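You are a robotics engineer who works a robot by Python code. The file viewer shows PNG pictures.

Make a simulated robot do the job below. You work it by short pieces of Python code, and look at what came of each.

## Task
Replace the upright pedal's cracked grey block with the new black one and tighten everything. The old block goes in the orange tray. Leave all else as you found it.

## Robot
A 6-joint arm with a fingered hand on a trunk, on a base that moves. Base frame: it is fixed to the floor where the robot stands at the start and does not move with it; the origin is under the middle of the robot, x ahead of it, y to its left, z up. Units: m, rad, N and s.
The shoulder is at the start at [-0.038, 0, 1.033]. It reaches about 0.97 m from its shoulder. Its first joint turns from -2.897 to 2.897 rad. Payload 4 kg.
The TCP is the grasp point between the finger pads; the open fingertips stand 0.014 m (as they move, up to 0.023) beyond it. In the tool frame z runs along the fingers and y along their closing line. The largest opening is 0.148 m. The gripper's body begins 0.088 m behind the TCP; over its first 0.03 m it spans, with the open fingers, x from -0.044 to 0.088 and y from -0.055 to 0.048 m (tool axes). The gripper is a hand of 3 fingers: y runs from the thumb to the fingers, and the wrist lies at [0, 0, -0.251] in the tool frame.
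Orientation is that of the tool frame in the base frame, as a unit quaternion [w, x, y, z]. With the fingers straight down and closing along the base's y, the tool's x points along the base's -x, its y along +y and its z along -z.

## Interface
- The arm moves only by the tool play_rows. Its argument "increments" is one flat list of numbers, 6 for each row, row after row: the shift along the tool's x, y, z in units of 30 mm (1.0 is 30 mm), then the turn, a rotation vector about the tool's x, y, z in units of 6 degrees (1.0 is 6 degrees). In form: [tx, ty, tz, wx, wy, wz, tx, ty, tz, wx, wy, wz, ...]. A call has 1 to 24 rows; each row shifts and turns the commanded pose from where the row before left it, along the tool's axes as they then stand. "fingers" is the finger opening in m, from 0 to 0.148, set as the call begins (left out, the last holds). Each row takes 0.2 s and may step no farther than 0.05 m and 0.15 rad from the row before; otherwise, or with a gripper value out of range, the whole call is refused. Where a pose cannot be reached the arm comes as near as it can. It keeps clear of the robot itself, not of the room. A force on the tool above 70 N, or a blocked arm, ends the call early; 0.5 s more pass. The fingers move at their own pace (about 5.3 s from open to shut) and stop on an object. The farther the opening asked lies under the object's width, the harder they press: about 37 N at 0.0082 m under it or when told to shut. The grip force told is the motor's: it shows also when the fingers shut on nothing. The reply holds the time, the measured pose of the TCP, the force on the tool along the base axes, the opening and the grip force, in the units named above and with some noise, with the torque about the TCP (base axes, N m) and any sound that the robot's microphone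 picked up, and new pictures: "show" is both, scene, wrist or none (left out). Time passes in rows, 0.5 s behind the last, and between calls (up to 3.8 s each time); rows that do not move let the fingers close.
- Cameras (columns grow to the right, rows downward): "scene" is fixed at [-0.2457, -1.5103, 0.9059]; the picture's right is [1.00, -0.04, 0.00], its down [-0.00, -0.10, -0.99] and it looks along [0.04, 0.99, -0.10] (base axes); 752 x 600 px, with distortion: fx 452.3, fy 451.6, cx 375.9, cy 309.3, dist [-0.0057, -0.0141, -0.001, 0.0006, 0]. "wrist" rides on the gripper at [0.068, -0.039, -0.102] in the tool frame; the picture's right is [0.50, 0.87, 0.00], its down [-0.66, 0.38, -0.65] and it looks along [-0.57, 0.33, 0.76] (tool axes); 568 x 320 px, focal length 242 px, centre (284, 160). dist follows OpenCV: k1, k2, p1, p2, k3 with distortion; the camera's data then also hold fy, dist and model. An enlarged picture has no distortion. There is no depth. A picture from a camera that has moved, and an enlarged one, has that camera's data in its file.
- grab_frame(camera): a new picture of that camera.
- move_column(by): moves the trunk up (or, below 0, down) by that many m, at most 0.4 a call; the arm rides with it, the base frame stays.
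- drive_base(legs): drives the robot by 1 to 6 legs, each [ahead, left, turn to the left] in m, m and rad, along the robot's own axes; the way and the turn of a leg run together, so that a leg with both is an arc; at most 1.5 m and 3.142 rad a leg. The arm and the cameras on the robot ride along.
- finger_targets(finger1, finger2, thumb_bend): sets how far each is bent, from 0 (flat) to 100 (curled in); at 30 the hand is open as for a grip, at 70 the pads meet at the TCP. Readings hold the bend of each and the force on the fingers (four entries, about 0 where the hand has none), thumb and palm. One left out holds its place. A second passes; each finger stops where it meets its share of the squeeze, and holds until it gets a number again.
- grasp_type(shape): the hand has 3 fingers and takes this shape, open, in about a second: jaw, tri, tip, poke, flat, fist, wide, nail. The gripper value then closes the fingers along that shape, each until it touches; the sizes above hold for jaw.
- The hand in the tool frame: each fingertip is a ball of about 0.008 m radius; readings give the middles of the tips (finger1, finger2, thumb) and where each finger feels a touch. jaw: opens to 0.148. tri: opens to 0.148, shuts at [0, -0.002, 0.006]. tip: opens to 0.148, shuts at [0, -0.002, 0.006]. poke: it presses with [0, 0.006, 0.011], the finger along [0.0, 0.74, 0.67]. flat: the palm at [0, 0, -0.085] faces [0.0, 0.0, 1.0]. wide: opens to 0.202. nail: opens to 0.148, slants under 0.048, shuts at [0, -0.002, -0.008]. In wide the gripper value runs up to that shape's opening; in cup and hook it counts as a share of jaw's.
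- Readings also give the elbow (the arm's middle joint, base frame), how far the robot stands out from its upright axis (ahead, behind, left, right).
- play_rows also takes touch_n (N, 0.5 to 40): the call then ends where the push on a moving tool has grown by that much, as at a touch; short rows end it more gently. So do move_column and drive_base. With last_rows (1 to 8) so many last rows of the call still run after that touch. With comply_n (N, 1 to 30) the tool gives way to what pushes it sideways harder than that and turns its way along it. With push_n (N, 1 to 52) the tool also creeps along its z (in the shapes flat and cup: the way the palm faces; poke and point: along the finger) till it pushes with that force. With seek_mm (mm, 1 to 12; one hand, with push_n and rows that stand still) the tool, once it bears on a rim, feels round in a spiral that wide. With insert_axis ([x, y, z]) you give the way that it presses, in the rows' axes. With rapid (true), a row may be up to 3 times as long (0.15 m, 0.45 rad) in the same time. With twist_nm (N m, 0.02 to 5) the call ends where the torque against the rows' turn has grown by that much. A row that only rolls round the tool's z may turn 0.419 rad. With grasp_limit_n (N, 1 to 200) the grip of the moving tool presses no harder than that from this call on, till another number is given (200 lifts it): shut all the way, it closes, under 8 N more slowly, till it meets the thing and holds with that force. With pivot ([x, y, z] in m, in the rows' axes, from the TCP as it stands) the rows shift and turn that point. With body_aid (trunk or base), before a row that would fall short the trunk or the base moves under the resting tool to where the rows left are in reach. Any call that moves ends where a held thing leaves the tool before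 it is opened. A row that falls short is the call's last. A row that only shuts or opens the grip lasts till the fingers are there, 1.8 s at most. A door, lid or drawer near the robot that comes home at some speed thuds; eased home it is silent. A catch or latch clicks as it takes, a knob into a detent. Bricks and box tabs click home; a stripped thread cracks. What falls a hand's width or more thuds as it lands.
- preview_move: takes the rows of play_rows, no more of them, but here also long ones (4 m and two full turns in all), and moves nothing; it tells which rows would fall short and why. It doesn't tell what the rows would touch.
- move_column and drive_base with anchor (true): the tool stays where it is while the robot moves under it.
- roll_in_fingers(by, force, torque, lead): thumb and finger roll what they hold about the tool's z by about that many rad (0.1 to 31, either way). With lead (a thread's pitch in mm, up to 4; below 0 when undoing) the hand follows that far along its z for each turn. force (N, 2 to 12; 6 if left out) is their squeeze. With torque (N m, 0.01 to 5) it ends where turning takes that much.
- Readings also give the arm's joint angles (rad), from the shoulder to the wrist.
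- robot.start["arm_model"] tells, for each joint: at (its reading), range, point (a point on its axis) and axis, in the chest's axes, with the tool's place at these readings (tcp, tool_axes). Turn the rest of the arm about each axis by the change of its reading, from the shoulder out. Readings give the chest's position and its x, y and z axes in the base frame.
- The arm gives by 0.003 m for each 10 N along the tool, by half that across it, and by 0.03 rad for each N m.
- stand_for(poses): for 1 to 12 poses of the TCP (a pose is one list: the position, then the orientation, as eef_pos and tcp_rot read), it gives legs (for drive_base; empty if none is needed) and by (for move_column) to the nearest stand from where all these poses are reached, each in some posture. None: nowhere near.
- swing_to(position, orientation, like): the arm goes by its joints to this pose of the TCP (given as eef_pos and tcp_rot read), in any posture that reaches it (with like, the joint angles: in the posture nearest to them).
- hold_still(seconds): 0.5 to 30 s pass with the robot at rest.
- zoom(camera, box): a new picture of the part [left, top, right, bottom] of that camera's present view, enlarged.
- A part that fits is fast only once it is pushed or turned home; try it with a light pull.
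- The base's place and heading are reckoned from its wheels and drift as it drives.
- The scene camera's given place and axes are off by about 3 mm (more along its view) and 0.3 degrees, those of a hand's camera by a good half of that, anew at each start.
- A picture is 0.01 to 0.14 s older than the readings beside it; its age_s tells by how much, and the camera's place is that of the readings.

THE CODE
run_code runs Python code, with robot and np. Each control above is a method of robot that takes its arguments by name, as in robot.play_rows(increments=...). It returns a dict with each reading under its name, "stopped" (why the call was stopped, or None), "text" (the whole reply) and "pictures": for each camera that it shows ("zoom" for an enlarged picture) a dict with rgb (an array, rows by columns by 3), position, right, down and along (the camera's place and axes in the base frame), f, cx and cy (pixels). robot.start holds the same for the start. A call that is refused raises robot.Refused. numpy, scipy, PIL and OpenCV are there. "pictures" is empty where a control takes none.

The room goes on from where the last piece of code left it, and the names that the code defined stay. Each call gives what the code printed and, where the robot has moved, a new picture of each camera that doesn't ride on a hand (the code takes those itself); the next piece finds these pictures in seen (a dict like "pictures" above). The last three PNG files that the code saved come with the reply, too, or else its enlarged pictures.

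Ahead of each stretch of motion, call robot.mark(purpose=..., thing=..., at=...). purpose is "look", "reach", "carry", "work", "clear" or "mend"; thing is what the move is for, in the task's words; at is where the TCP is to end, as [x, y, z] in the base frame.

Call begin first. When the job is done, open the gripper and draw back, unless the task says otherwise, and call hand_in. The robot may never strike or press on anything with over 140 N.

Request:
begin()

```text
The code runs in /workdir/runs/start0.
time_s: 0.0
eef_pos: [0.3435, -0.2023, 1.1376]
tcp_rot: [0.0, 0.0, 1.0, 0.0]
contact_force: [1.2, -0.3, -0.2]
moment: [0.0, -0.03, 0.0]
grip_width: 0.1479
grip_force: 0.0
shape: jaw
bend: [30.0, 30.0, 30.0]
finger forces: [0.0, 0.0, 0.1, 0.0, 0.1, 0.0]
fingertips: [[0.0711, 0.0411, 0.0058], [-0.0718, 0.0416, 0.0052], [0.0003, -0.0818, 0.0057]]
joint angles: [0.578, -0.035, 0.0, 1.59, 0.101, 1.431, -2.155]
elbow: [0.0506, -0.0164, 1.3985]
trunk travel left (down, up): [-0.184, 0.133]
robot x, y, heading: [0.0028, 0.0011, -0.002]
stands out: [0.426, 0.312, 0.349, 0.293]
chest position: [-0.0668, -0.0001, 1.0387]
chest axes: [[0.9828, 0.0, -0.1845], [0.0, 1.0, 0.0], [0.1845, 0.0, 0.9828]]
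at 0 s; pictures: scene
```

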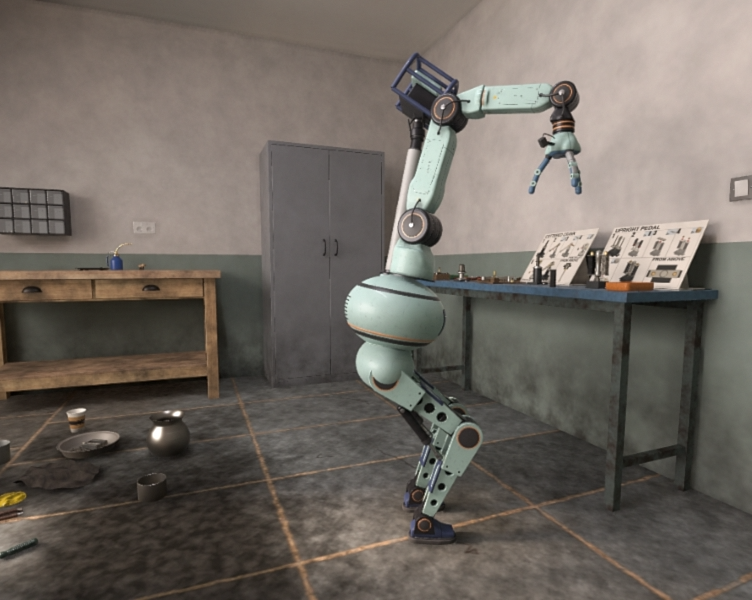

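```python
from PIL import Image
def save(p,name):
    Image.fromarray(np.asarray(p['rgb']).astype(np.uint8)).save(name)
print({k:v for k,v in robot.start.items() if k not in('pictures','text')})
r=robot.zoom(camera='scene',box=[500,190,730,330]); save(r['pictures']['zoom'],'z1.png')
print({k:v for k,v in r['pictures']['zoom'].items() if k!='rgb'}, r['pictures']['zoom']['rgb'].shape)
r=robot.zoom(camera='scene',box=[595,205,720,305]); save(r['pictures']['zoom'],'z2.png')
r=robot.grab_frame(camera='wrist'); save(r['pictures']['wrist'],'w.png')
print({k:v for k,v in r['pictures']['wrist'].items() if k!='rgb'})
```

```text
{'stopped': None, 'time_s': 0.0, 'eef_pos': [0.3435, -0.2023, 1.1376], 'tcp_rot': [0.0, 0.0, 1.0, 0.0], 'contact_force': [1.2, -0.3, -0.2], 'moment': [0.0, -0.03, 0.0], 'grip_width': 0.1479, 'grip_force': 0.0, 'shape': 'jaw', 'bend': [30.0, 30.0, 30.0], 'finger forces': [0.0, 0.0, 0.1, 0.0, 0.1, 0.0], 'fingertips': [[0.0711, 0.0411, 0.0058], [-0.0718, 0.0416, 0.0052], [0.0003, -0.0818, 0.0057]], 'joint angles': [0.578, -0.035, 0.0, 1.59, 0.101, 1.431, -2.155], 'elbow': [0.0506, -0.0164, 1.3985], 'trunk travel left (down, up)': [-0.184, 0.133], 'robot x, y, heading': [0.0028, 0.0011, -0.002], 'stands out': [0.426, 0.312, 0.349, 0.293], 'chest position': [-0.0668, -0.0001, 1.0387], 'chest axes': [[0.9828, 0.0, -0.1845], [0.0, 1.0, 0.0], [0.1845, 0.0, 0.9828]], 'arm_model': {'at': [0.5784, -0.03438, 0.0, 1.58947, 0.10193, 1.43134, -2.15583], 'range': [[-2.86234, 2.86234], [-1.46608, 2.05949], [0.0, 0.0], [0.03491, 2.56563], [-2.86234, 2.86234], [-2.00713, 2.00713], [-3.00197, 3.00197]], 'point': [[0.03, 0.0, -0.1675], [0.03, 0.0, 0.0], [0.0268, 0.0021, 0.1123], [0.051, -0.0137, 0.3755], [0.1431, -0.0739, 0.4152], [0.3399, -0.2023, 0.4189], [0.3528, -0.2024,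 0.3501]], 'axis': [[0.0, 0.0, -1.0], [0.5467, 0.8373, 0.0], [0.0, 0.0, 0.0], [0.5467, 0.8373, 0.0], [0.8372, -0.5467, 0.0156], [0.5426, 0.8338, 0.1017], [0.1843, -0.0001, -0.9829]], 'slides': [False, False, False, False, False, False, False], 'tcp': [0.3861, -0.2024, 0.1725], 'tool_axes': [[-0.9829, -0.0002, -0.1843], [-0.0002, 1.0, -0.0001], [0.1843, -0.0001, -0.9829]]}}
{'position': array([-0.2457, -1.5103,  0.9059]), 'right': array([ 0.9991, -0.043 ,  0.    ]), 'down': array([-0.0043, -0.0996, -0.995 ]), 'along': array([ 0.0428,  0.9941, -0.0997]), 'f': 1458.8, 'cx': -400.2, 'cy': 459.2, 'age_s': 0.021} (599, 752, 3)
{'position': array([ 0.2752, -0.241 ,  1.2387]), 'right': array([-4.990e-01,  8.666e-01,  2.000e-04]), 'down': array([0.6553, 0.3771, 0.6544]), 'along': array([ 0.567 ,  0.3267, -0.7562]), 'f': 242.1, 'cx': 284.0, 'cy': 160.0, 'age_s': 0.036}
at 0 s; pictures: z1.png, z2.png, w.png
```

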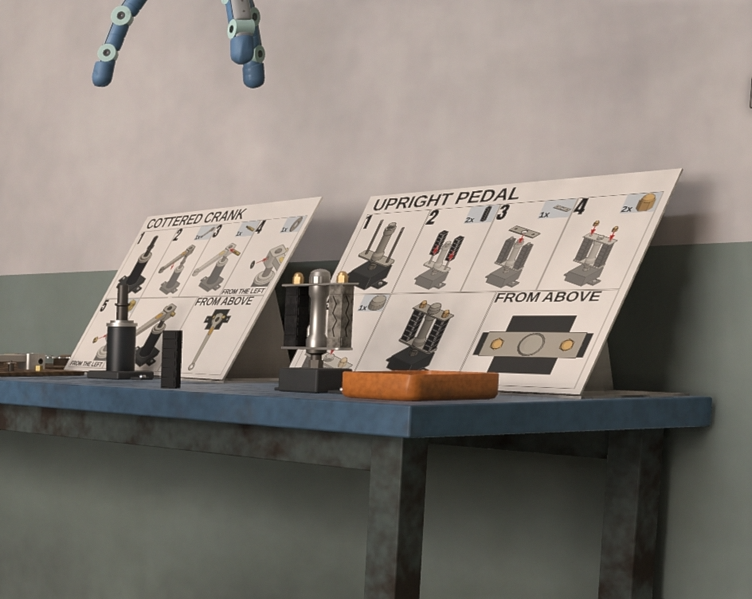

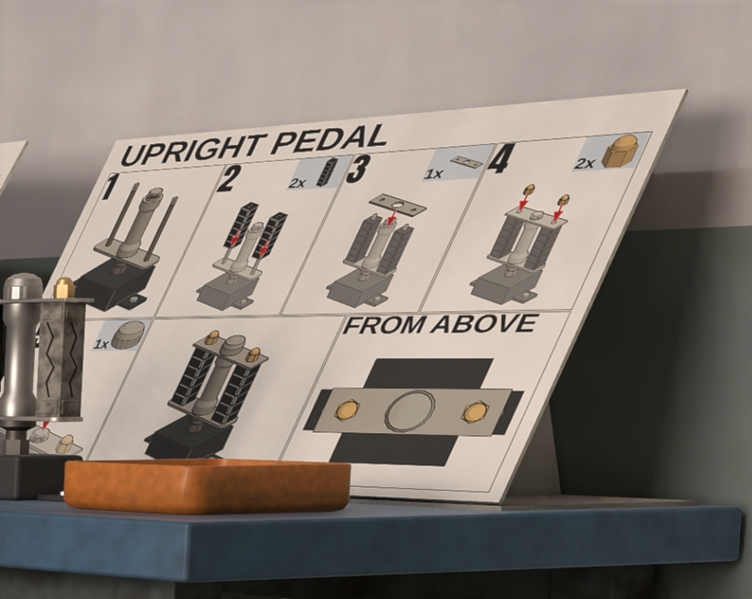

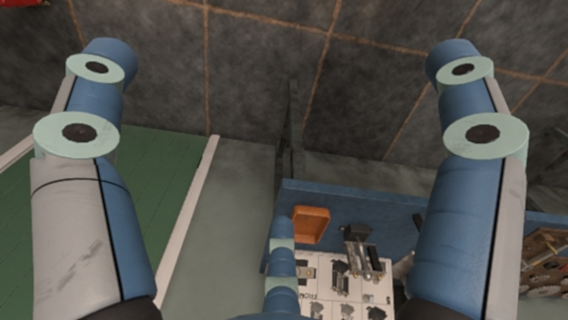

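```python
def Z(cam,box,name):
    r=robot.zoom(camera=cam,box=box); p=r['pictures']['zoom']; save(p,name); return p
zs1=Z('scene',[570,240,630,295],'z1.png')
zs2=Z('scene',[520,240,590,295],'z2.png')
zw1=Z('wrist',[270,170,440,320],'z3.png')
for p in (zs1,zs2,zw1): print({k:v for k,v in p.items() if k!='rgb'},p['rgb'].shape)
```

```text
{'position': array([-0.2457, -1.5103,  0.9059]), 'right': array([ 0.9991, -0.043 ,  0.    ]), 'down': array([-0.0043, -0.0996, -0.995 ]), 'along': array([ 0.0428,  0.9941, -0.0997]), 'f': 4906.9, 'cx': -2059.3, 'cy': 753.3, 'age_s': 0.021} (599, 752, 3)
{'position': array([-0.2457, -1.5103,  0.9059]), 'right': array([ 0.9991, -0.043 ,  0.    ]), 'down': array([-0.0043, -0.0996, -0.995 ]), 'along': array([ 0.0428,  0.9941, -0.0997]), 'f': 4844.6, 'cx': -1544.0, 'cy': 747.1, 'age_s': 0.021} (599, 752, 3)
{'position': array([ 0.2752, -0.241 ,  1.2387]), 'right': array([-4.990e-01,  8.666e-01,  2.000e-04]), 'down': array([0.6553, 0.3771, 0.6544]), 'along': array([ 0.567 ,  0.3267, -0.7562]), 'f': 516.6, 'cx': 132.5, 'cy': -21.3, 'age_s': 0.036} (320, 568, 3)
at 0 s; pictures: z1.png, z2.png, z3.png
```

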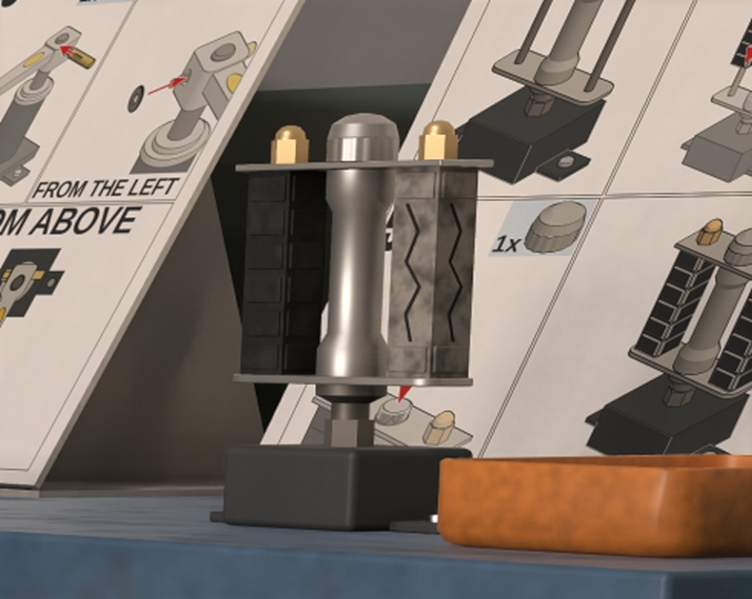

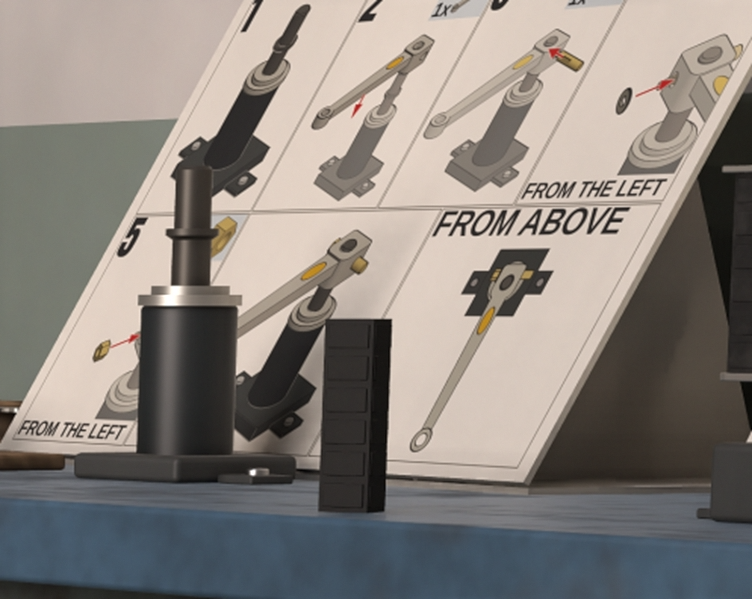

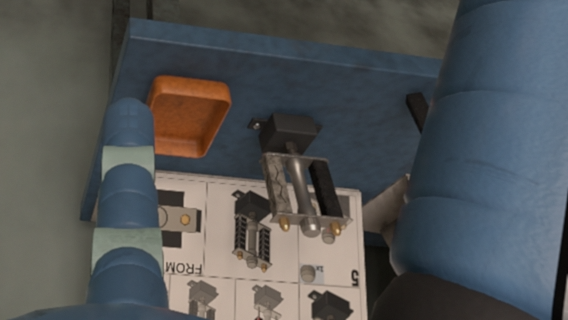

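```python
def ray(p,u,v):
    d=np.array(p['right'])*(u-p['cx'])/p['f']+np.array(p['down'])*(v-p['cy'])/p['f']+np.array(p['along'])
    return np.array(p['position'],float),d/np.linalg.norm(d)
def tri(*obs):
    A=np.zeros((3,3));b=np.zeros(3);R=[]
    for p,u,v in obs:
        o,d=ray(p,u,v);M=np.eye(3)-np.outer(d,d);A+=M;b+=M@o;R.append((o,M))
    x=np.linalg.solve(A,b)
    return x,[float(np.linalg.norm(M@(x-o))) for o,M in R]
def proj(p,X):
    d=np.array(X,float)-np.array(p['position']);z=d@np.array(p['along'])
    return np.array([p['cx']+p['f']*(d@np.array(p['right']))/z,p['cy']+p['f']*(d@np.array(p['down']))/z])
def onz(p,u,v,z):
    o,d=ray(p,u,v);return o+d*(z-o[2])/d[2]
def big(p,name,s=2):
    im=Image.fromarray(np.asarray(p['rgb']).astype(np.uint8)); im.resize((int(im.width*s),int(im.height*s)),Image.LANCZOS).save(name)
zw2=robot.zoom(camera='wrist',box=[315,220,415,285])['pictures']['zoom'];big(zw2,'z1.png')
zw3=robot.zoom(camera='wrist',box=[270,170,440,250])['pictures']['zoom'];big(zw3,'z2.png')
zs3=Z('scene',[420,240,540,310],'z3.png')
for p in (zw2,zw3): print({k:v for k,v in p.items() if k!='rgb'},p['rgb'].shape)
```

```text
{'position': array([ 0.2752, -0.241 ,  1.2387]), 'right': array([-4.990e-01,  8.666e-01,  2.000e-04]), 'down': array([0.6553, 0.3771, 0.6544]), 'along': array([ 0.567 ,  0.3267, -0.7562]), 'f': 1192.0, 'cx': -114.8, 'cy': -295.4, 'age_s': 0.036} (320, 568, 3)
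{'position': array([ 0.2752, -0.241 ,  1.2387]), 'right': array([-4.990e-01,  8.666e-01,  2.000e-04]), 'down': array([0.6553, 0.3771, 0.6544]), 'along': array([ 0.567 ,  0.3267, -0.7562]), 'f': 809.0, 'cx': 46.8, 'cy': -7.1, 'age_s': 0.036} (320, 568, 3)
at 0 s; pictures: z1.png, z2.png, z3.png
```

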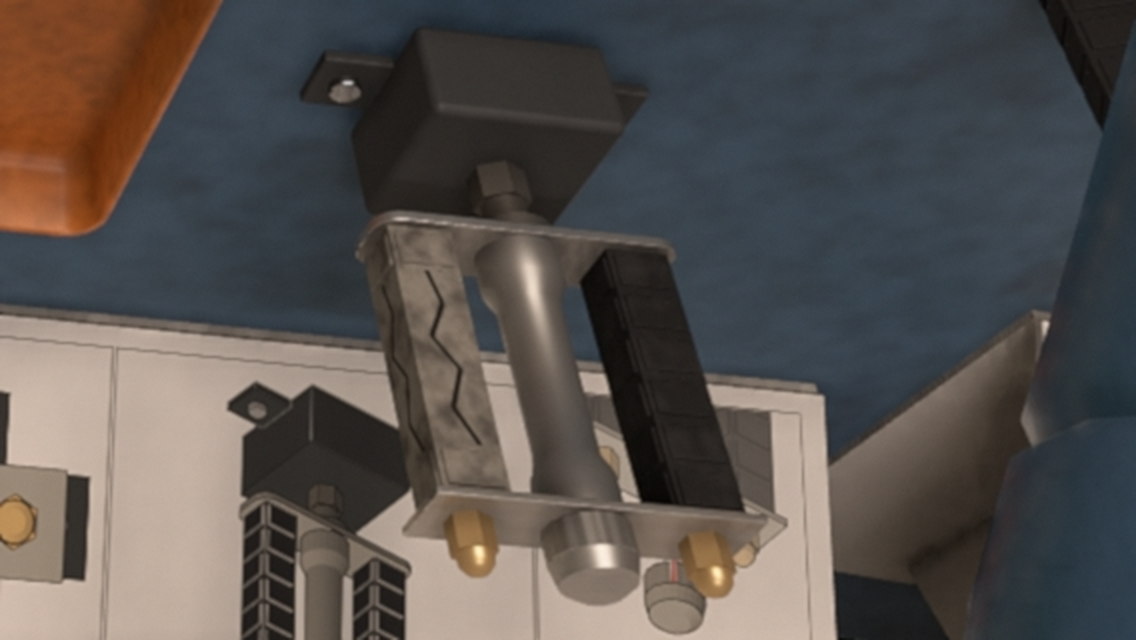

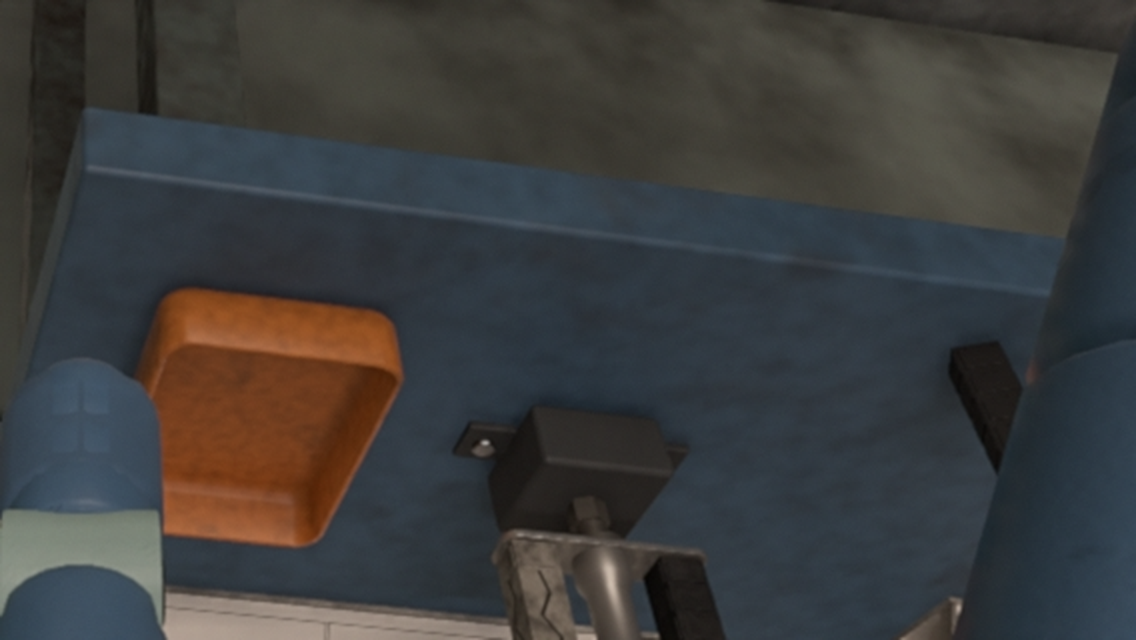

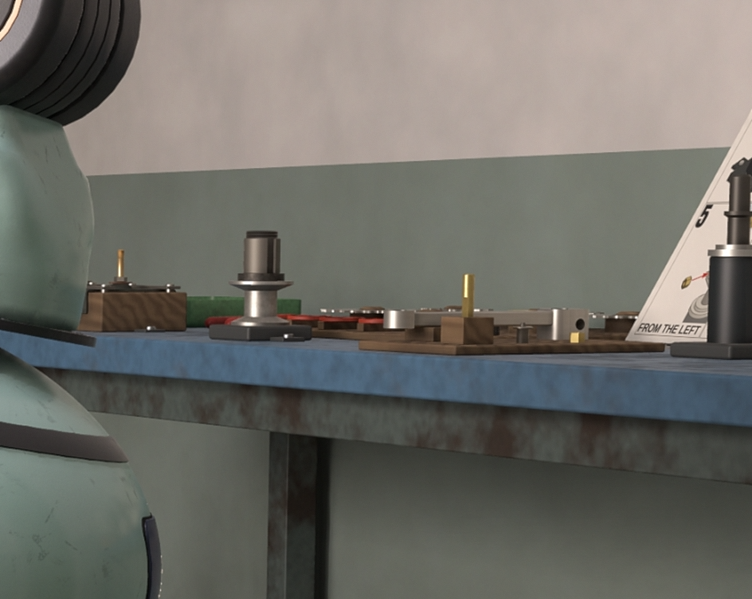

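```python
np.set_printoptions(precision=4,suppress=True)
print('nutG top',tri((zs1,440,121),(zw2,479/2,566/2)))
print('nutB top',tri((zs1,290,125),(zw2,717/2,588/2)))
print('cap top',tri((zs1,363,114),(zw2,598/2,582/2)))
# base near top corner (toward -y, -x)
print('base top corner',tri((zs1,355,449),(zw2,434/2,108/2)))
print('base bot corner',tri((zs1,353,530),(zw2,418/2,30/2)))
print('base top corner2',tri((zs1,226,450),(zw2,624/2,127/2)))
print('base bot corner2',tri((zs1,222,524),(zw2,600/2,48/2)))
print('plate corner B',tri((zs1,236,165),(zw2,772/2,512/2)))
print('newblock bottom',tri((zs2,319,511),(zw3,998/2,342/2)),tri((zs2,367,513),(zw3,951/2,349/2)))
z0=robot.zoom(camera='scene',box=[500,190,730,330])['pictures']['zoom']
print('table corner',tri((z0,411,405),(zw3,86/2,168/2)))
```

```text
nutG top (array([0.7429, 0.249 , 0.958 ]), [0.0023278424577383248, 0.002327842457738347])
nutB top (array([0.7216, 0.3144, 0.9581]), [0.0021151448922486723, 0.002115144892248325])
cap top (array([0.7296, 0.2777, 0.9612]), [0.0021345608865717975, 0.002134560886571816])
base top corner (array([0.7121, 0.2398, 0.8387]), [0.0021000785936946265, 0.0021000785936947618])
base bot corner (array([0.7147, 0.2436, 0.8089]), [0.0018916542045904381, 0.0018916542045905006])
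base top corner2 (array([0.695 , 0.2997, 0.8359]), [0.0018162988229076225, 0.0018162988229075445])
base bot corner2 (array([0.6949, 0.2999, 0.808 ]), [0.0018836568362651295, 0.0018836568362650746])
plate corner B (array([0.7051, 0.3236, 0.9427]), [0.0009210732345576411, 0.0009210732345577101])
newblock bottom (array([0.5804, 0.3899, 0.8068]), [0.0001633914403673814, 0.0001633914403673682]) (array([0.5941, 0.3763, 0.8067]), [2.873093051050528e-05, 2.8730930510831732e-05])
table corner (array([ 0.6771, -0.0114,  0.8101]), [0.0016127161747605029, 0.0016127161747603275])
at 0 s; pictures: 011_zoom.png
```

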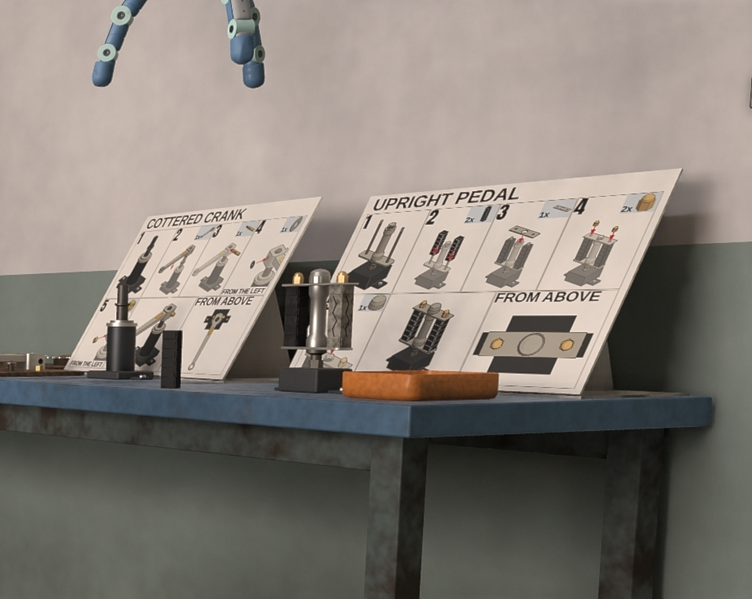

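```python
zh=Z('scene',[505,105,615,205],'z1.png')
zc=Z('scene',[605,225,665,275],'z2.png')
zc2=Z('scene',[650,220,710,290],'z3.png')
ZT=0.808
for n,(u,v) in dict(edgeA=(86,168),edgeB=(1040,295),cardA=(165,590),cardB=(490,612),card2=(950,600)).items():
    print(n,onz(zw3,u/2,v/2,ZT))
print('card bottom-left',onz(zw2,820/2,388/2,ZT))
for n,(u,v) in dict(t1=(178,345),t2=(400,372),t3=(318,542),t4=(165,535)).items():
    print(n,onz(zw3,u/2,v/2,ZT+0.03))
print(robot.stand_for(poses=[[0.73,0.28,0.95,0,0,1,0],[0.73,0.28,1.08,0,0,1,0],[0.59,0.39,0.87,0,0,1,0],[0.77,0.1,0.88,0,0,1,0],[0.66,0.22,0.815,0,0,1,0]]))
```

```text
edgeA [ 0.6811 -0.0106  0.808 ]
edgeB [0.5485 0.3771 0.808 ]
cardA [0.9397 0.1846 0.808 ]
cardB [0.8733 0.3456 0.808 ]
card2 [0.7432 0.5467 0.808 ]
card bottom-left [0.8198 0.5216 0.808 ]
t1 [0.7254 0.0578 0.838 ]
t2 [0.6952 0.1469 0.838 ]
t3 [0.8206 0.1939 0.838 ]
t4 [0.851  0.1288 0.838 ]
{'stopped': None, 'text': 'legs: [[0.225, 0.15, 0.0]]\nby: 0.1', 'legs': [[0.225, 0.15, 0.0]], 'by': 0.1, 'pictures': {}}
at 0 s; pictures: scene, z1.png, z2.png, z3.png
```

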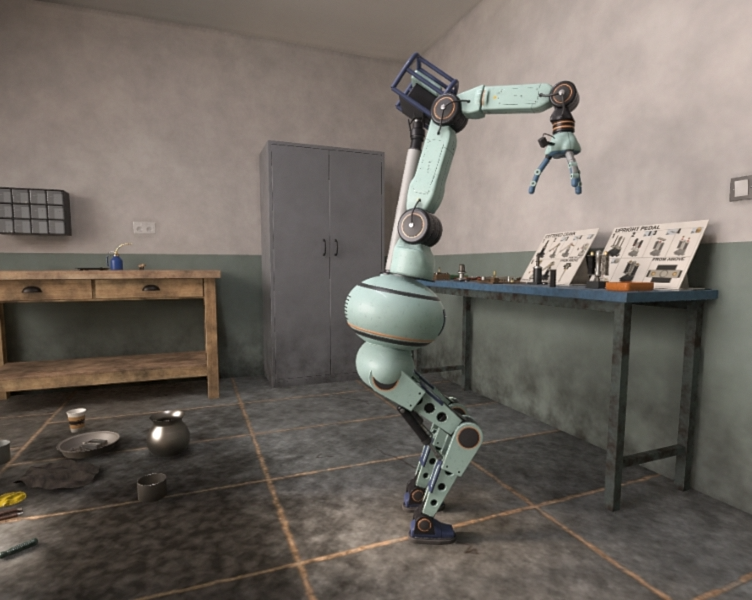

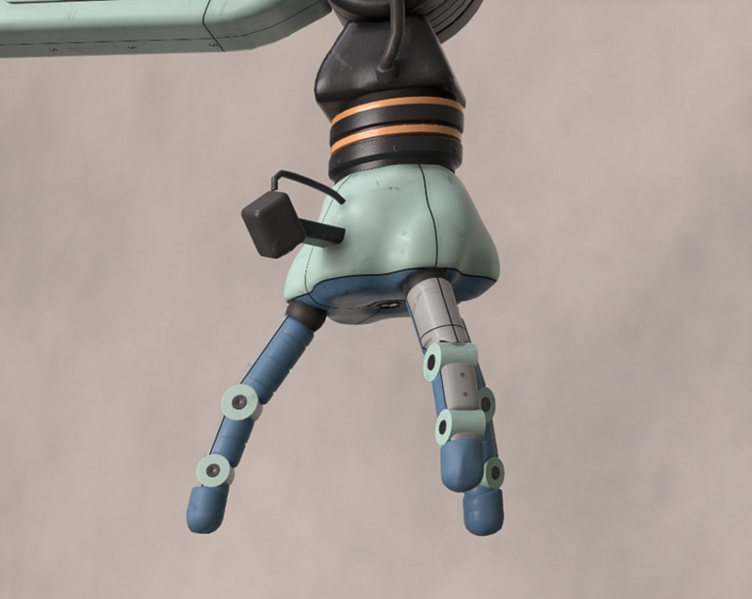

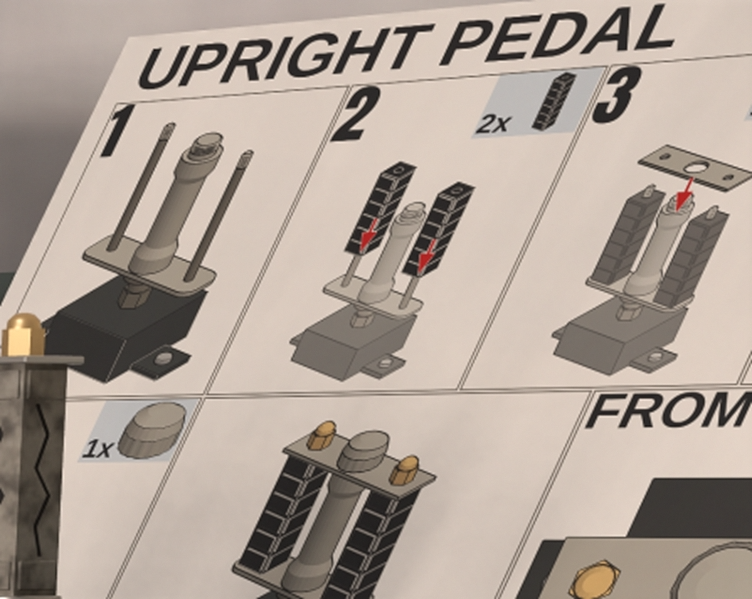

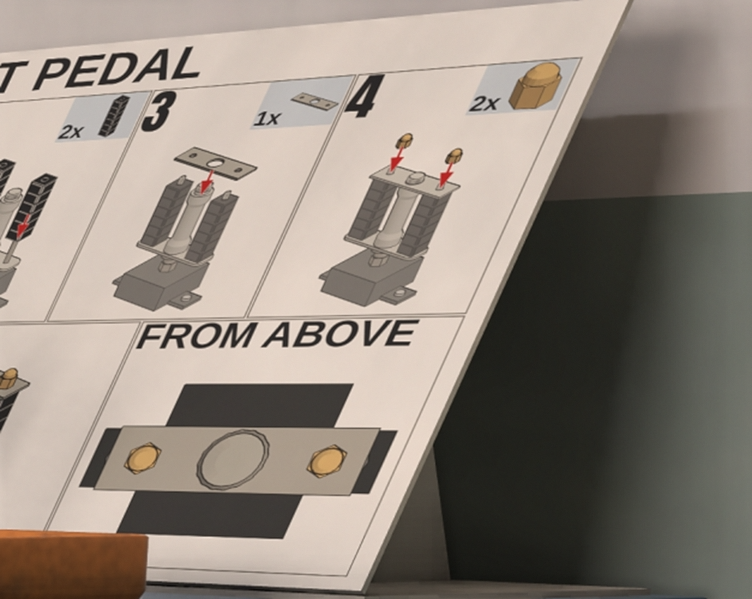

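```python
from scipy.spatial.transform import Rotation as Rot, Slerp
def brief(r):
    for k in ['stopped','time_s','eef_pos','tcp_rot','contact_force','moment','grip_width','grip_force','bend','finger forces','fingertips','joint angles']:
        if k in r: print(k,r[k],end=' | ')
    print()
robot.mark(purpose='reach',thing="upright pedal's cap",at=[0.63,-0.07,1.138])
r=robot.drive_base(legs=[[0.29,0.13,0.0]]); print(r['text'])
last=r
g=robot.grab_frame(camera='wrist'); print(g.keys()); w1=g['pictures']['wrist']; big(w1,'w.png')
```

```text
time_s: 2.5
eef_pos: [0.6331, -0.0749, 1.1363]
tcp_rot: [0.001, 0.003, 1.0, 0.0]
contact_force: [0.1, -0.1, -0.4]
moment: [0.0, -0.02, 0.01]
grip_width: 0.1479
grip_force: 0.1
shape: jaw
bend: [30.0, 30.0, 30.0]
finger forces: [0.1, 0.0, 0.0, 0.1, 0.0, 0.0]
fingertips: [[0.0711, 0.0411, 0.0058], [-0.0718, 0.0416, 0.0052], [0.0003, -0.0818, 0.0057]]
joint angles: [0.578, -0.035, 0.0, 1.59, 0.101, 1.431, -2.155]
elbow: [0.3401, 0.1124, 1.3972]
trunk travel left (down, up): [-0.184, 0.133]
robot x, y, heading: [0.2901, 0.1294, -0.004]
stands out: [0.427, 0.311, 0.349, 0.293]
chest position: [0.2227, 0.1309, 1.0388]
chest axes: [[0.9828, -0.0058, -0.1848], [0.0059, 1.0, -0.0001], [0.1848, -0.001, 0.9828]]
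dict_keys(['stopped', 'text', 'taken', 'pictures'])
at 2 s; pictures: scene, w.png
```

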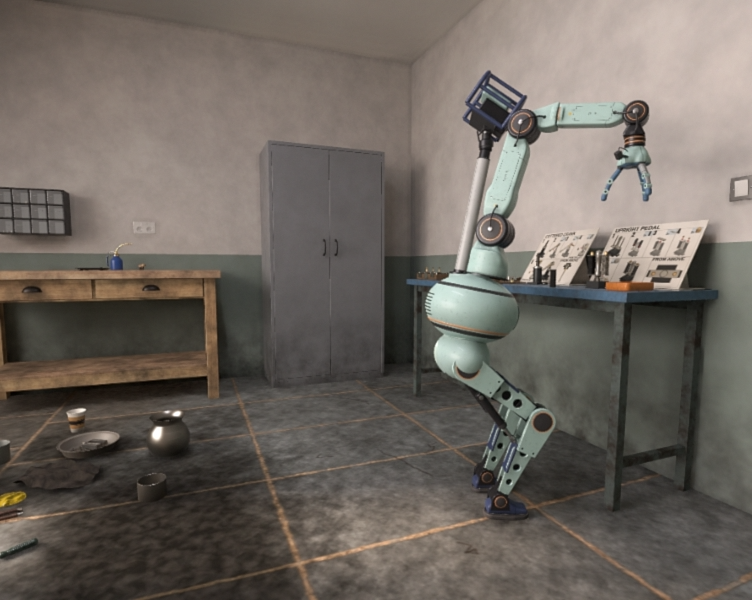

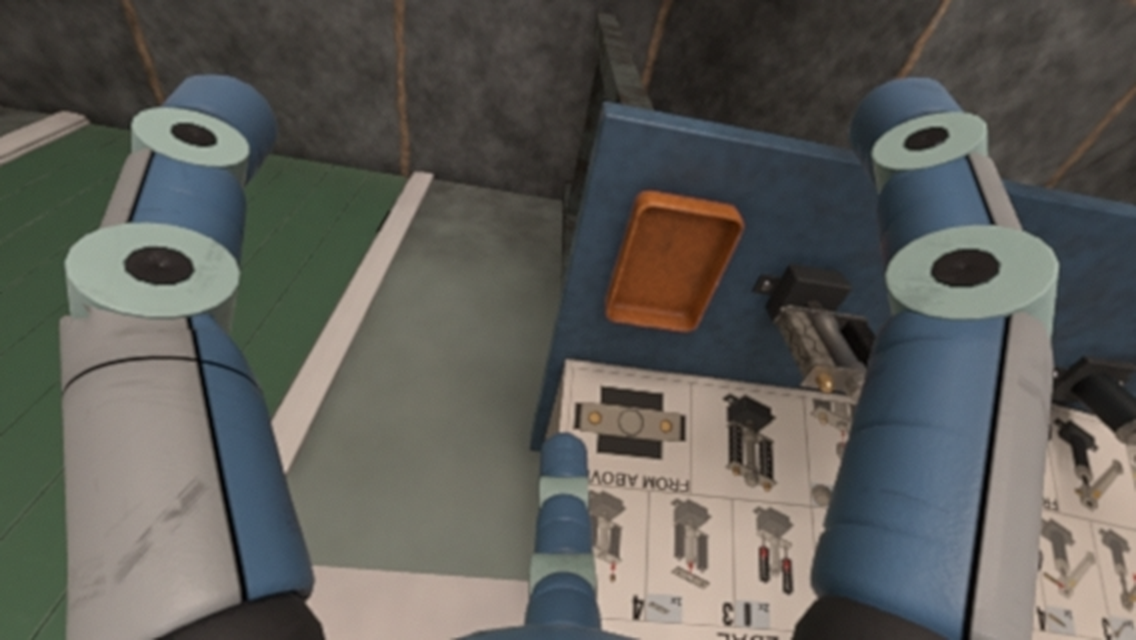

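```python
print(g['text'],g['taken'])
def ZW(box,name=None,s=2):
    p=robot.zoom(camera='wrist',box=[float(b) for b in box])['pictures']['zoom']
    if name: big(p,name,s)
    return p
a1=ZW([285,88,405,172],'z1.png')
a2=ZW([365,122,455,205],'z2.png')
a3=ZW([280,185,400,255],'z3.png')
for p in (a1,a2,a3): print({k:v for k,v in p.items() if k!='rgb'})
hs1=robot.zoom(camera='scene',box=[585,140,670,210])['pictures']['zoom']
```

```text
taken 
{'position': array([ 0.5655, -0.1133,  1.2398]), 'right': array([-0.4946,  0.8692, -0.0014]), 'down': array([0.6575, 0.3752, 0.6533]), 'along': array([ 0.5684,  0.3222, -0.7571]), 'f': 922.4, 'cx': 51.6, 'cy': 274.3, 'age_s': 0.027}
{'position': array([ 0.5655, -0.1133,  1.2398]), 'right': array([-0.4946,  0.8692, -0.0014]), 'down': array([0.6575, 0.3752, 0.6533]), 'along': array([ 0.5684,  0.3222, -0.7571]), 'f': 933.5, 'cx': -201.8, 'cy': 146.5, 'age_s': 0.027}
{'position': array([ 0.5655, -0.1133,  1.2398]), 'right': array([-0.4946,  0.8692, -0.0014]), 'down': array([0.6575, 0.3752, 0.6533]), 'along': array([ 0.5684,  0.3222, -0.7571]), 'f': 1106.9, 'cx': 28.0, 'cy': -114.3, 'age_s': 0.027}
at 2 s; pictures: z1.png, z2.png, z3.png
```

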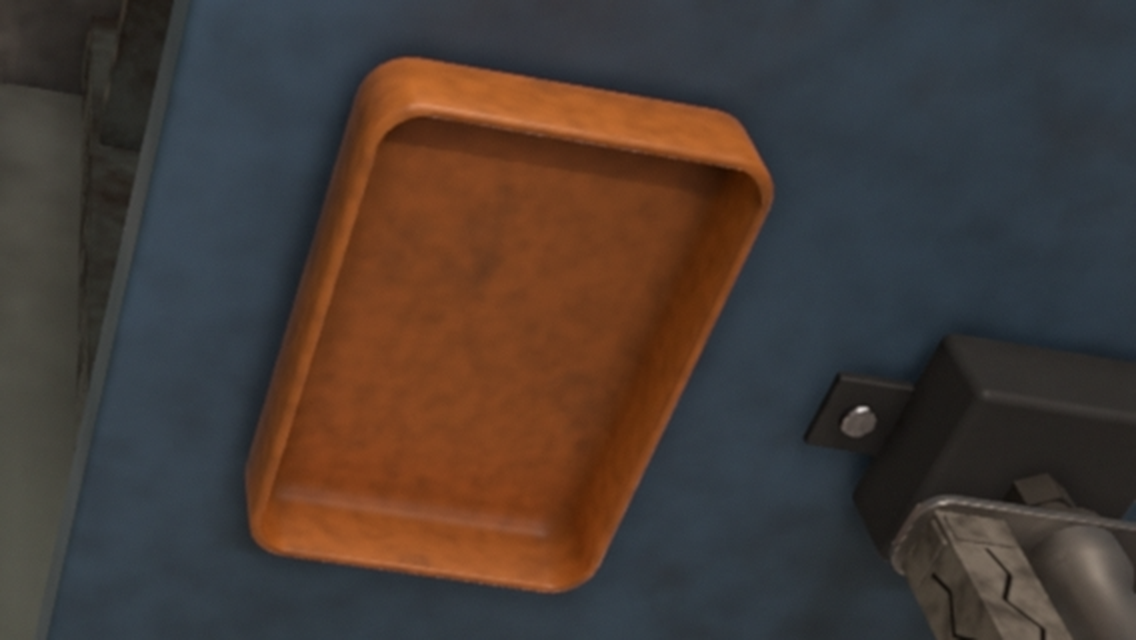

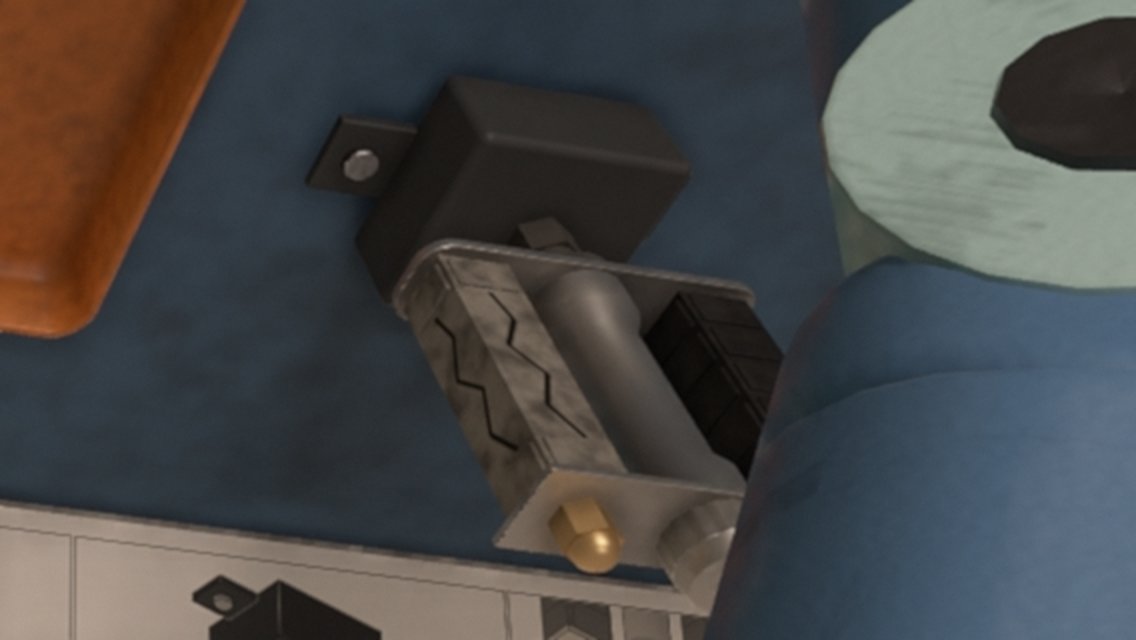

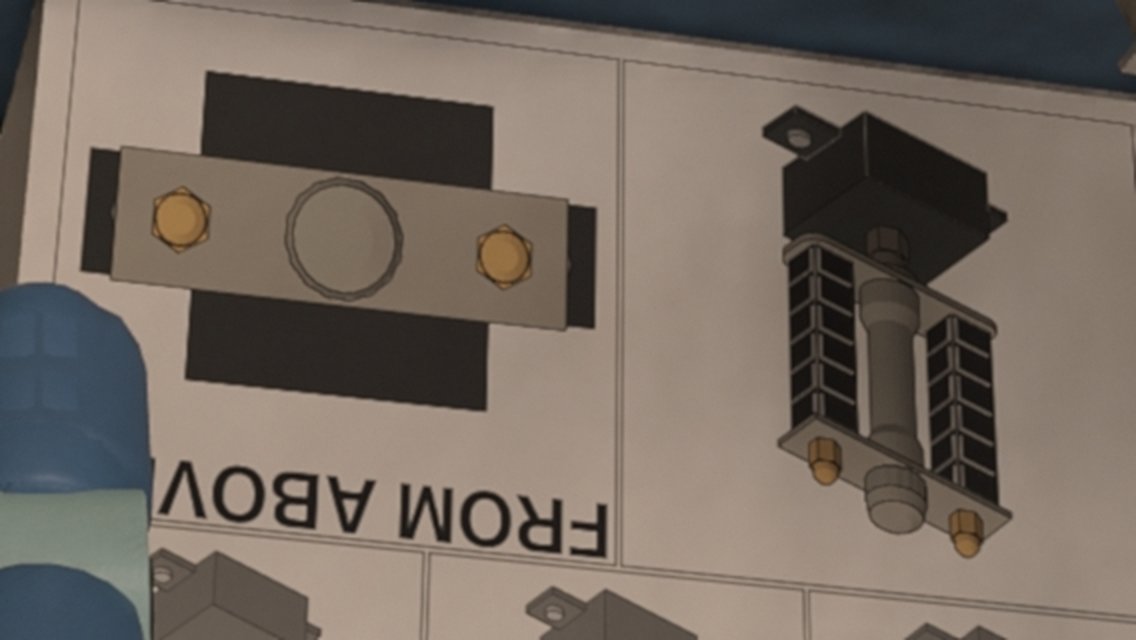

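```python
print('nutG',tri((zs1,440,121),(a2,597/2,556/2)),tri((zw2,479/2,566/2),(a2,597/2,556/2)))
def Rq(q): return Rot.from_quat([q[1],q[2],q[3],q[0]])
R0=Rq([0,0,1,0])
def Ryaw(deg): return Rot.from_euler('z',deg,degrees=True)*R0
def pose(r=None):
    r=r or last
    return np.array(r['eef_pos']),Rq(r['tcp_rot'])
def rows_from(p0,Ra,poses):
    out=[];p,R=np.array(p0,float),Ra
    for q,Q in poses:
        t=R.inv().apply(np.array(q)-p)/0.03
        w=(R.inv()*Q).as_rotvec()/np.radians(6)
        out+= [float(x) for x in list(t)+list(w)];p,R=np.array(q),Q
    return out
def path(p0,Ra,pts,Rb,step=0.04,rstep=0.12,blend=0.03,nmin=1,rot_span=(0,1)):
    P=[np.array(p0,float)]+[np.array(x,float) for x in pts]
    C=[P[0]]
    for i in range(1,len(P)-1):
        a,b,c=P[i-1],P[i],P[i+1]
        d=min(blend,np.linalg.norm(b-a)/2,np.linalg.norm(c-b)/2)
        s=b+(a-b)/np.linalg.norm(a-b)*d;e=b+(c-b)/np.linalg.norm(c-b)*d
        for t in np.linspace(0,1,12): C.append((1-t)**2*s+2*t*(1-t)*b+t*t*e)
    C.append(P[-1]);C=np.array(C)
    S=np.r_[0,np.cumsum(np.linalg.norm(np.diff(C,axis=0),axis=1))];L=S[-1]
    ang=(Ra.inv()*Rb).magnitude()/(rot_span[1]-rot_span[0])
    for n in range(nmin,200):
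        w=np.minimum(1,np.minimum(np.arange(1,n+1)/2.5,np.arange(n,0,-1)/3.0));w=w/w.sum()
        if w.max()*L<=step and w.max()*ang<=rstep: break
    u=np.clip(np.cumsum(w),0,1);sl=Slerp([0,1],Rot.concatenate([Ra,Rb]))
    return [(np.array([np.interp(x*L,S,C[:,k]) for k in range(3)]),sl(float(np.clip((x-rot_span[0])/(rot_span[1]-rot_span[0]),0,1)))) for x in u]
def play(inc,**kw):
    global last
    last=robot.play_rows(increments=inc,**kw); return last
def go(pts,Rb=None,step=0.04,blend=0.03,nmin=1,rot_span=(0,1),still=0,preview=False,**kw):
    p0,Ra=pose();Rb=Ra if Rb is None else Rb
    ps=path(p0,Ra,pts,Rb,step=step,blend=blend,nmin=nmin,rot_span=rot_span)
    inc=rows_from(p0,Ra,ps)+[0.0]*6*still
    assert len(inc)<=144,len(inc)/6
    if preview: return robot.preview_move(increments=inc)
    return play(inc,**kw)
TA=19.0
RW=Ryaw(TA-90)
print(go([[0.72,0.27,1.07],[0.73,0.28,1.02]],RW,preview=True)['text'])
robot.mark(purpose='reach',thing="upright pedal's cap",at=[0.73,0.28,1.02])
last=robot.grasp_type(shape='tip'); brief(last)
go([[0.72,0.27,1.07],[0.73,0.28,1.02]],RW,fingers=0.05,show='wrist'); print(last['text'])
big(last['pictures']['wrist'],'w.png')
s=Z('scene',[560,195,640,295],'z1.png')
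```

```text
nutG (array([0.7352, 0.243 , 0.9568]), [0.0017815908048578696, 0.0017815908048578774]) (array([0.7259, 0.228 , 0.9701]), [0.0004580462542885856, 0.00045804625428862573])
every row is in reach
fingertips at the last pose, as now bent (base frame): [[0.745, 0.36, 1.014], [0.792, 0.226, 1.014], [0.652, 0.253, 1.015]]
stopped None | time_s 3.4 | eef_pos [0.6332, -0.0748, 1.1364] | tcp_rot [0.001, 0.003, 1.0, 0.0] | contact_force [-0.1, -0.2, -0.3] | moment [0.03, -0.01, 0.03] | grip_width 0.1479 | grip_force 0.0 | bend [30.0, 30.0, 30.0] | finger forces [0.0, 0.0, 0.0, 0.0, 0.0, 0.1] | fingertips [[0.0711, 0.0411, 0.0058], [-0.0718, 0.0416, 0.0052], [0.0003, -0.0818, 0.0057]] | joint angles [0.578, -0.035, 0.0, 1.59, 0.101, 1.431, -2.155] | 
time_s: 6.4
eef_pos: [0.7306, 0.2803, 1.0199]
tcp_rot: [-0.003, 0.582, 0.813, -0.001]
contact_force: [0.1, 0.2, -0.1]
moment: [-0.01, -0.03, -0.01]
grip_width: 0.0495
grip_force: 0.1
shape: tip
bend: [57.0, 57.0, 57.0]
finger forces: [0.0, 0.0, 0.0, 0.0, 0.0, 0.0]
fingertips: [[0.0279, 0.0163, 0.0061], [-0.0278, 0.0155, 0.0067], [-0.0002, -0.0333, 0.0064]]
joint angles: [-0.346, 0.185, 0.0, 1.609, -0.066, 1.18, 0.03]
elbow: [0.4186, 0.1654, 1.3664]
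joints allow a turn about the tool's z of: [2.967, -2.967]
trunk travel left (down, up): [-0.184, 0.133]
robot x, y, heading: [0.2905, 0.1296, -0.004]
stands out: [0.498, 0.312, 0.349, 0.26]
chest position: [0.2227, 0.1309, 1.0387]
chest axes: [[0.9828, -0.0057, -0.1843], [0.0058, 1.0, 0.0001], [0.1843, -0.0011, 0.9829]]
at 6 s; pictures: scene, w.png, z1.png
```

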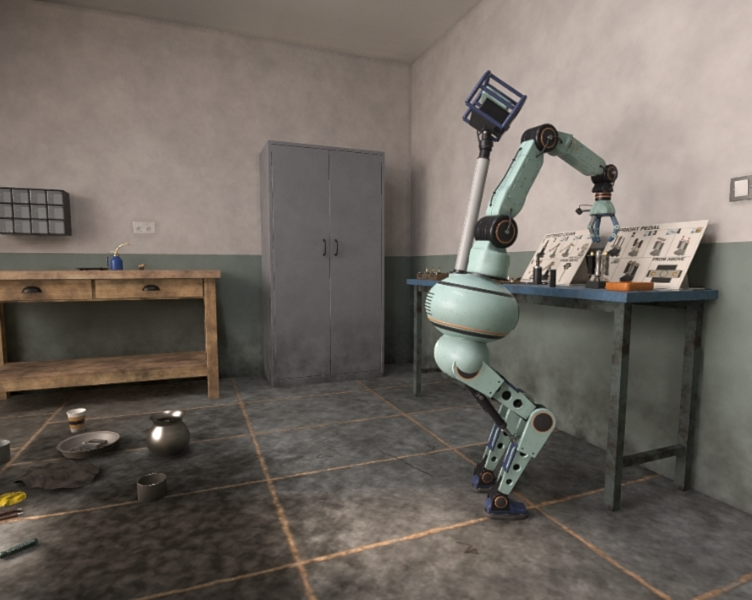

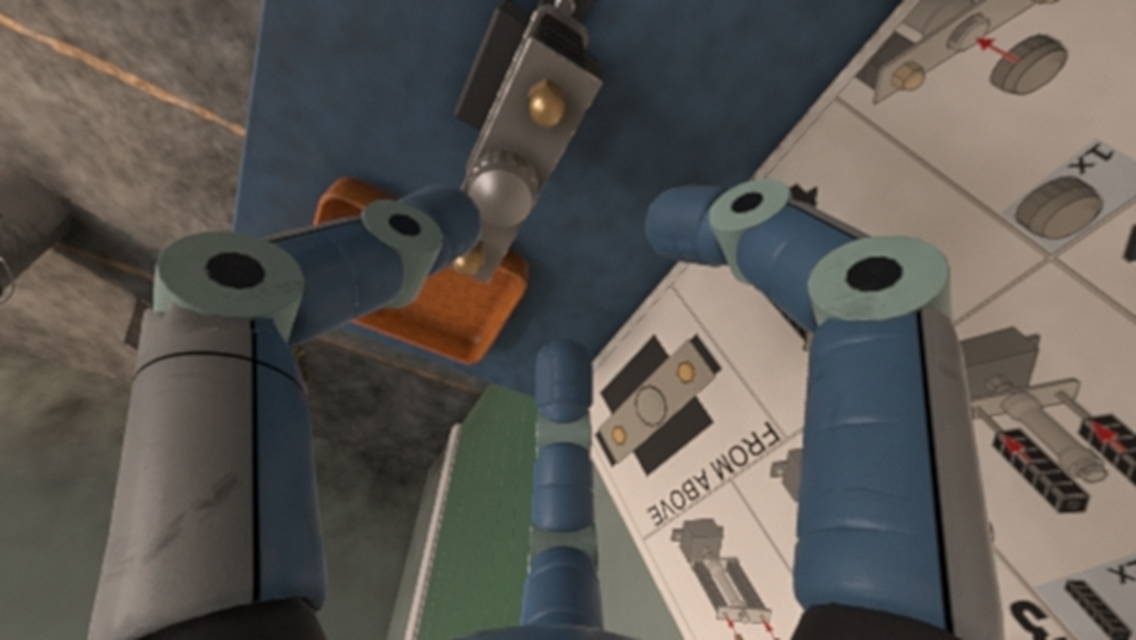

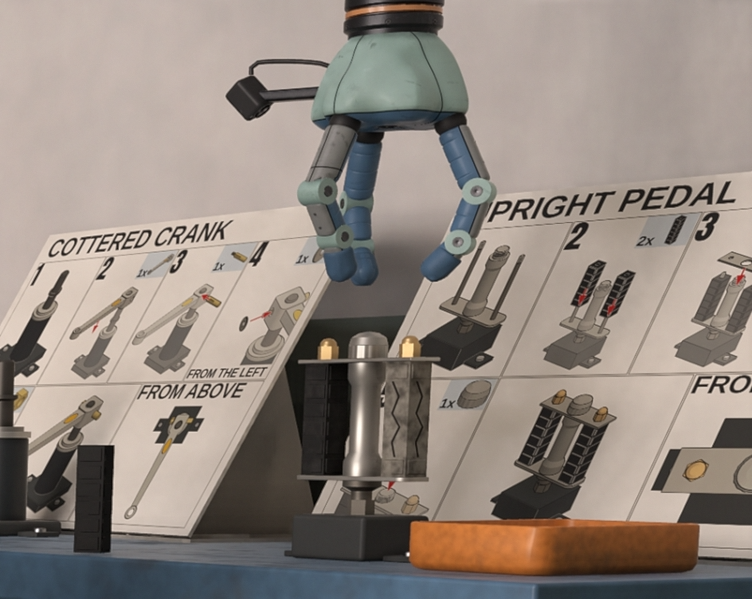

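```python
from PIL import ImageDraw
def tips(r=None):
    r=r or last;p,R=pose(r);return p+R.apply(np.array(r['fingertips']))
def mark_img(p,pts,name,s=2,rad=None,off=(0,0)):
    im=Image.fromarray(np.asarray(p['rgb']).astype(np.uint8)); im=im.resize((int(im.width*s),int(im.height*s)),Image.LANCZOS)
    d=ImageDraw.Draw(im)
    for X in pts:
        u,v=(proj(p,X)+np.array(off))*s
        d.line([u-5,v,u+5,v],fill=(255,0,0));d.line([u,v-5,u,v+5],fill=(255,0,0))
        if rad:
            rr=rad*p['f']/((np.array(X)-p['position'])@p['along'])*s; d.ellipse([u-rr,v-rr,u+rr,v+rr],outline=(255,255,0))
    im.save(name)
r_hover=last
b1=ZW([215,0,315,150],'z1.png',3)
b2=ZW([195,80,375,225]); mark_img(b2,tips(),'z2.png',2,0.008)
sb=robot.zoom(camera='scene',box=[580,222,625,262])['pictures']['zoom']; mark_img(sb,tips(),'z3.png',1.5,0.008)
for p in (b1,b2,sb): print({k:v for k,v in p.items() if k!='rgb'})
print([proj(b2,t)*2 for t in tips()],[proj(sb,t)*1.5 for t in tips()])
```

```text
{'position': array([0.6704, 0.3306, 1.1222]), 'right': array([ 0.6578,  0.7532, -0.0052]), 'down': array([ 0.5749, -0.4976,  0.6496]), 'along': array([ 0.4866, -0.4303, -0.7602]), 'f': 516.6, 'cx': 324.5, 'cy': 341.3, 'age_s': 0.016}
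{'position': array([0.6704, 0.3306, 1.1222]), 'right': array([ 0.6578,  0.7532, -0.0052]), 'down': array([ 0.5749, -0.4976,  0.6496]), 'along': array([ 0.4866, -0.4303, -0.7602]), 'f': 534.4, 'cx': 281.8, 'cy': 176.6, 'age_s': 0.016}
{'position': array([-0.2457, -1.5103,  0.9059]), 'right': array([ 0.9991, -0.043 ,  0.    ]), 'down': array([-0.0043, -0.0996, -0.995 ]), 'along': array([ 0.0428,  0.9941, -0.0997]), 'f': 6749.6, 'cx': -3011.1, 'cy': 1305.5, 'age_s': 0.033}
[array([827.6904, 154.3581]), array([575.7143, 442.2458]), array([331.5934, 148.3321])] [array([446.9062, 347.9435]), array([700.6031, 335.249 ]), array([365.3713, 334.2394])]
at 6 s; pictures: z1.png, z2.png, z3.png
```

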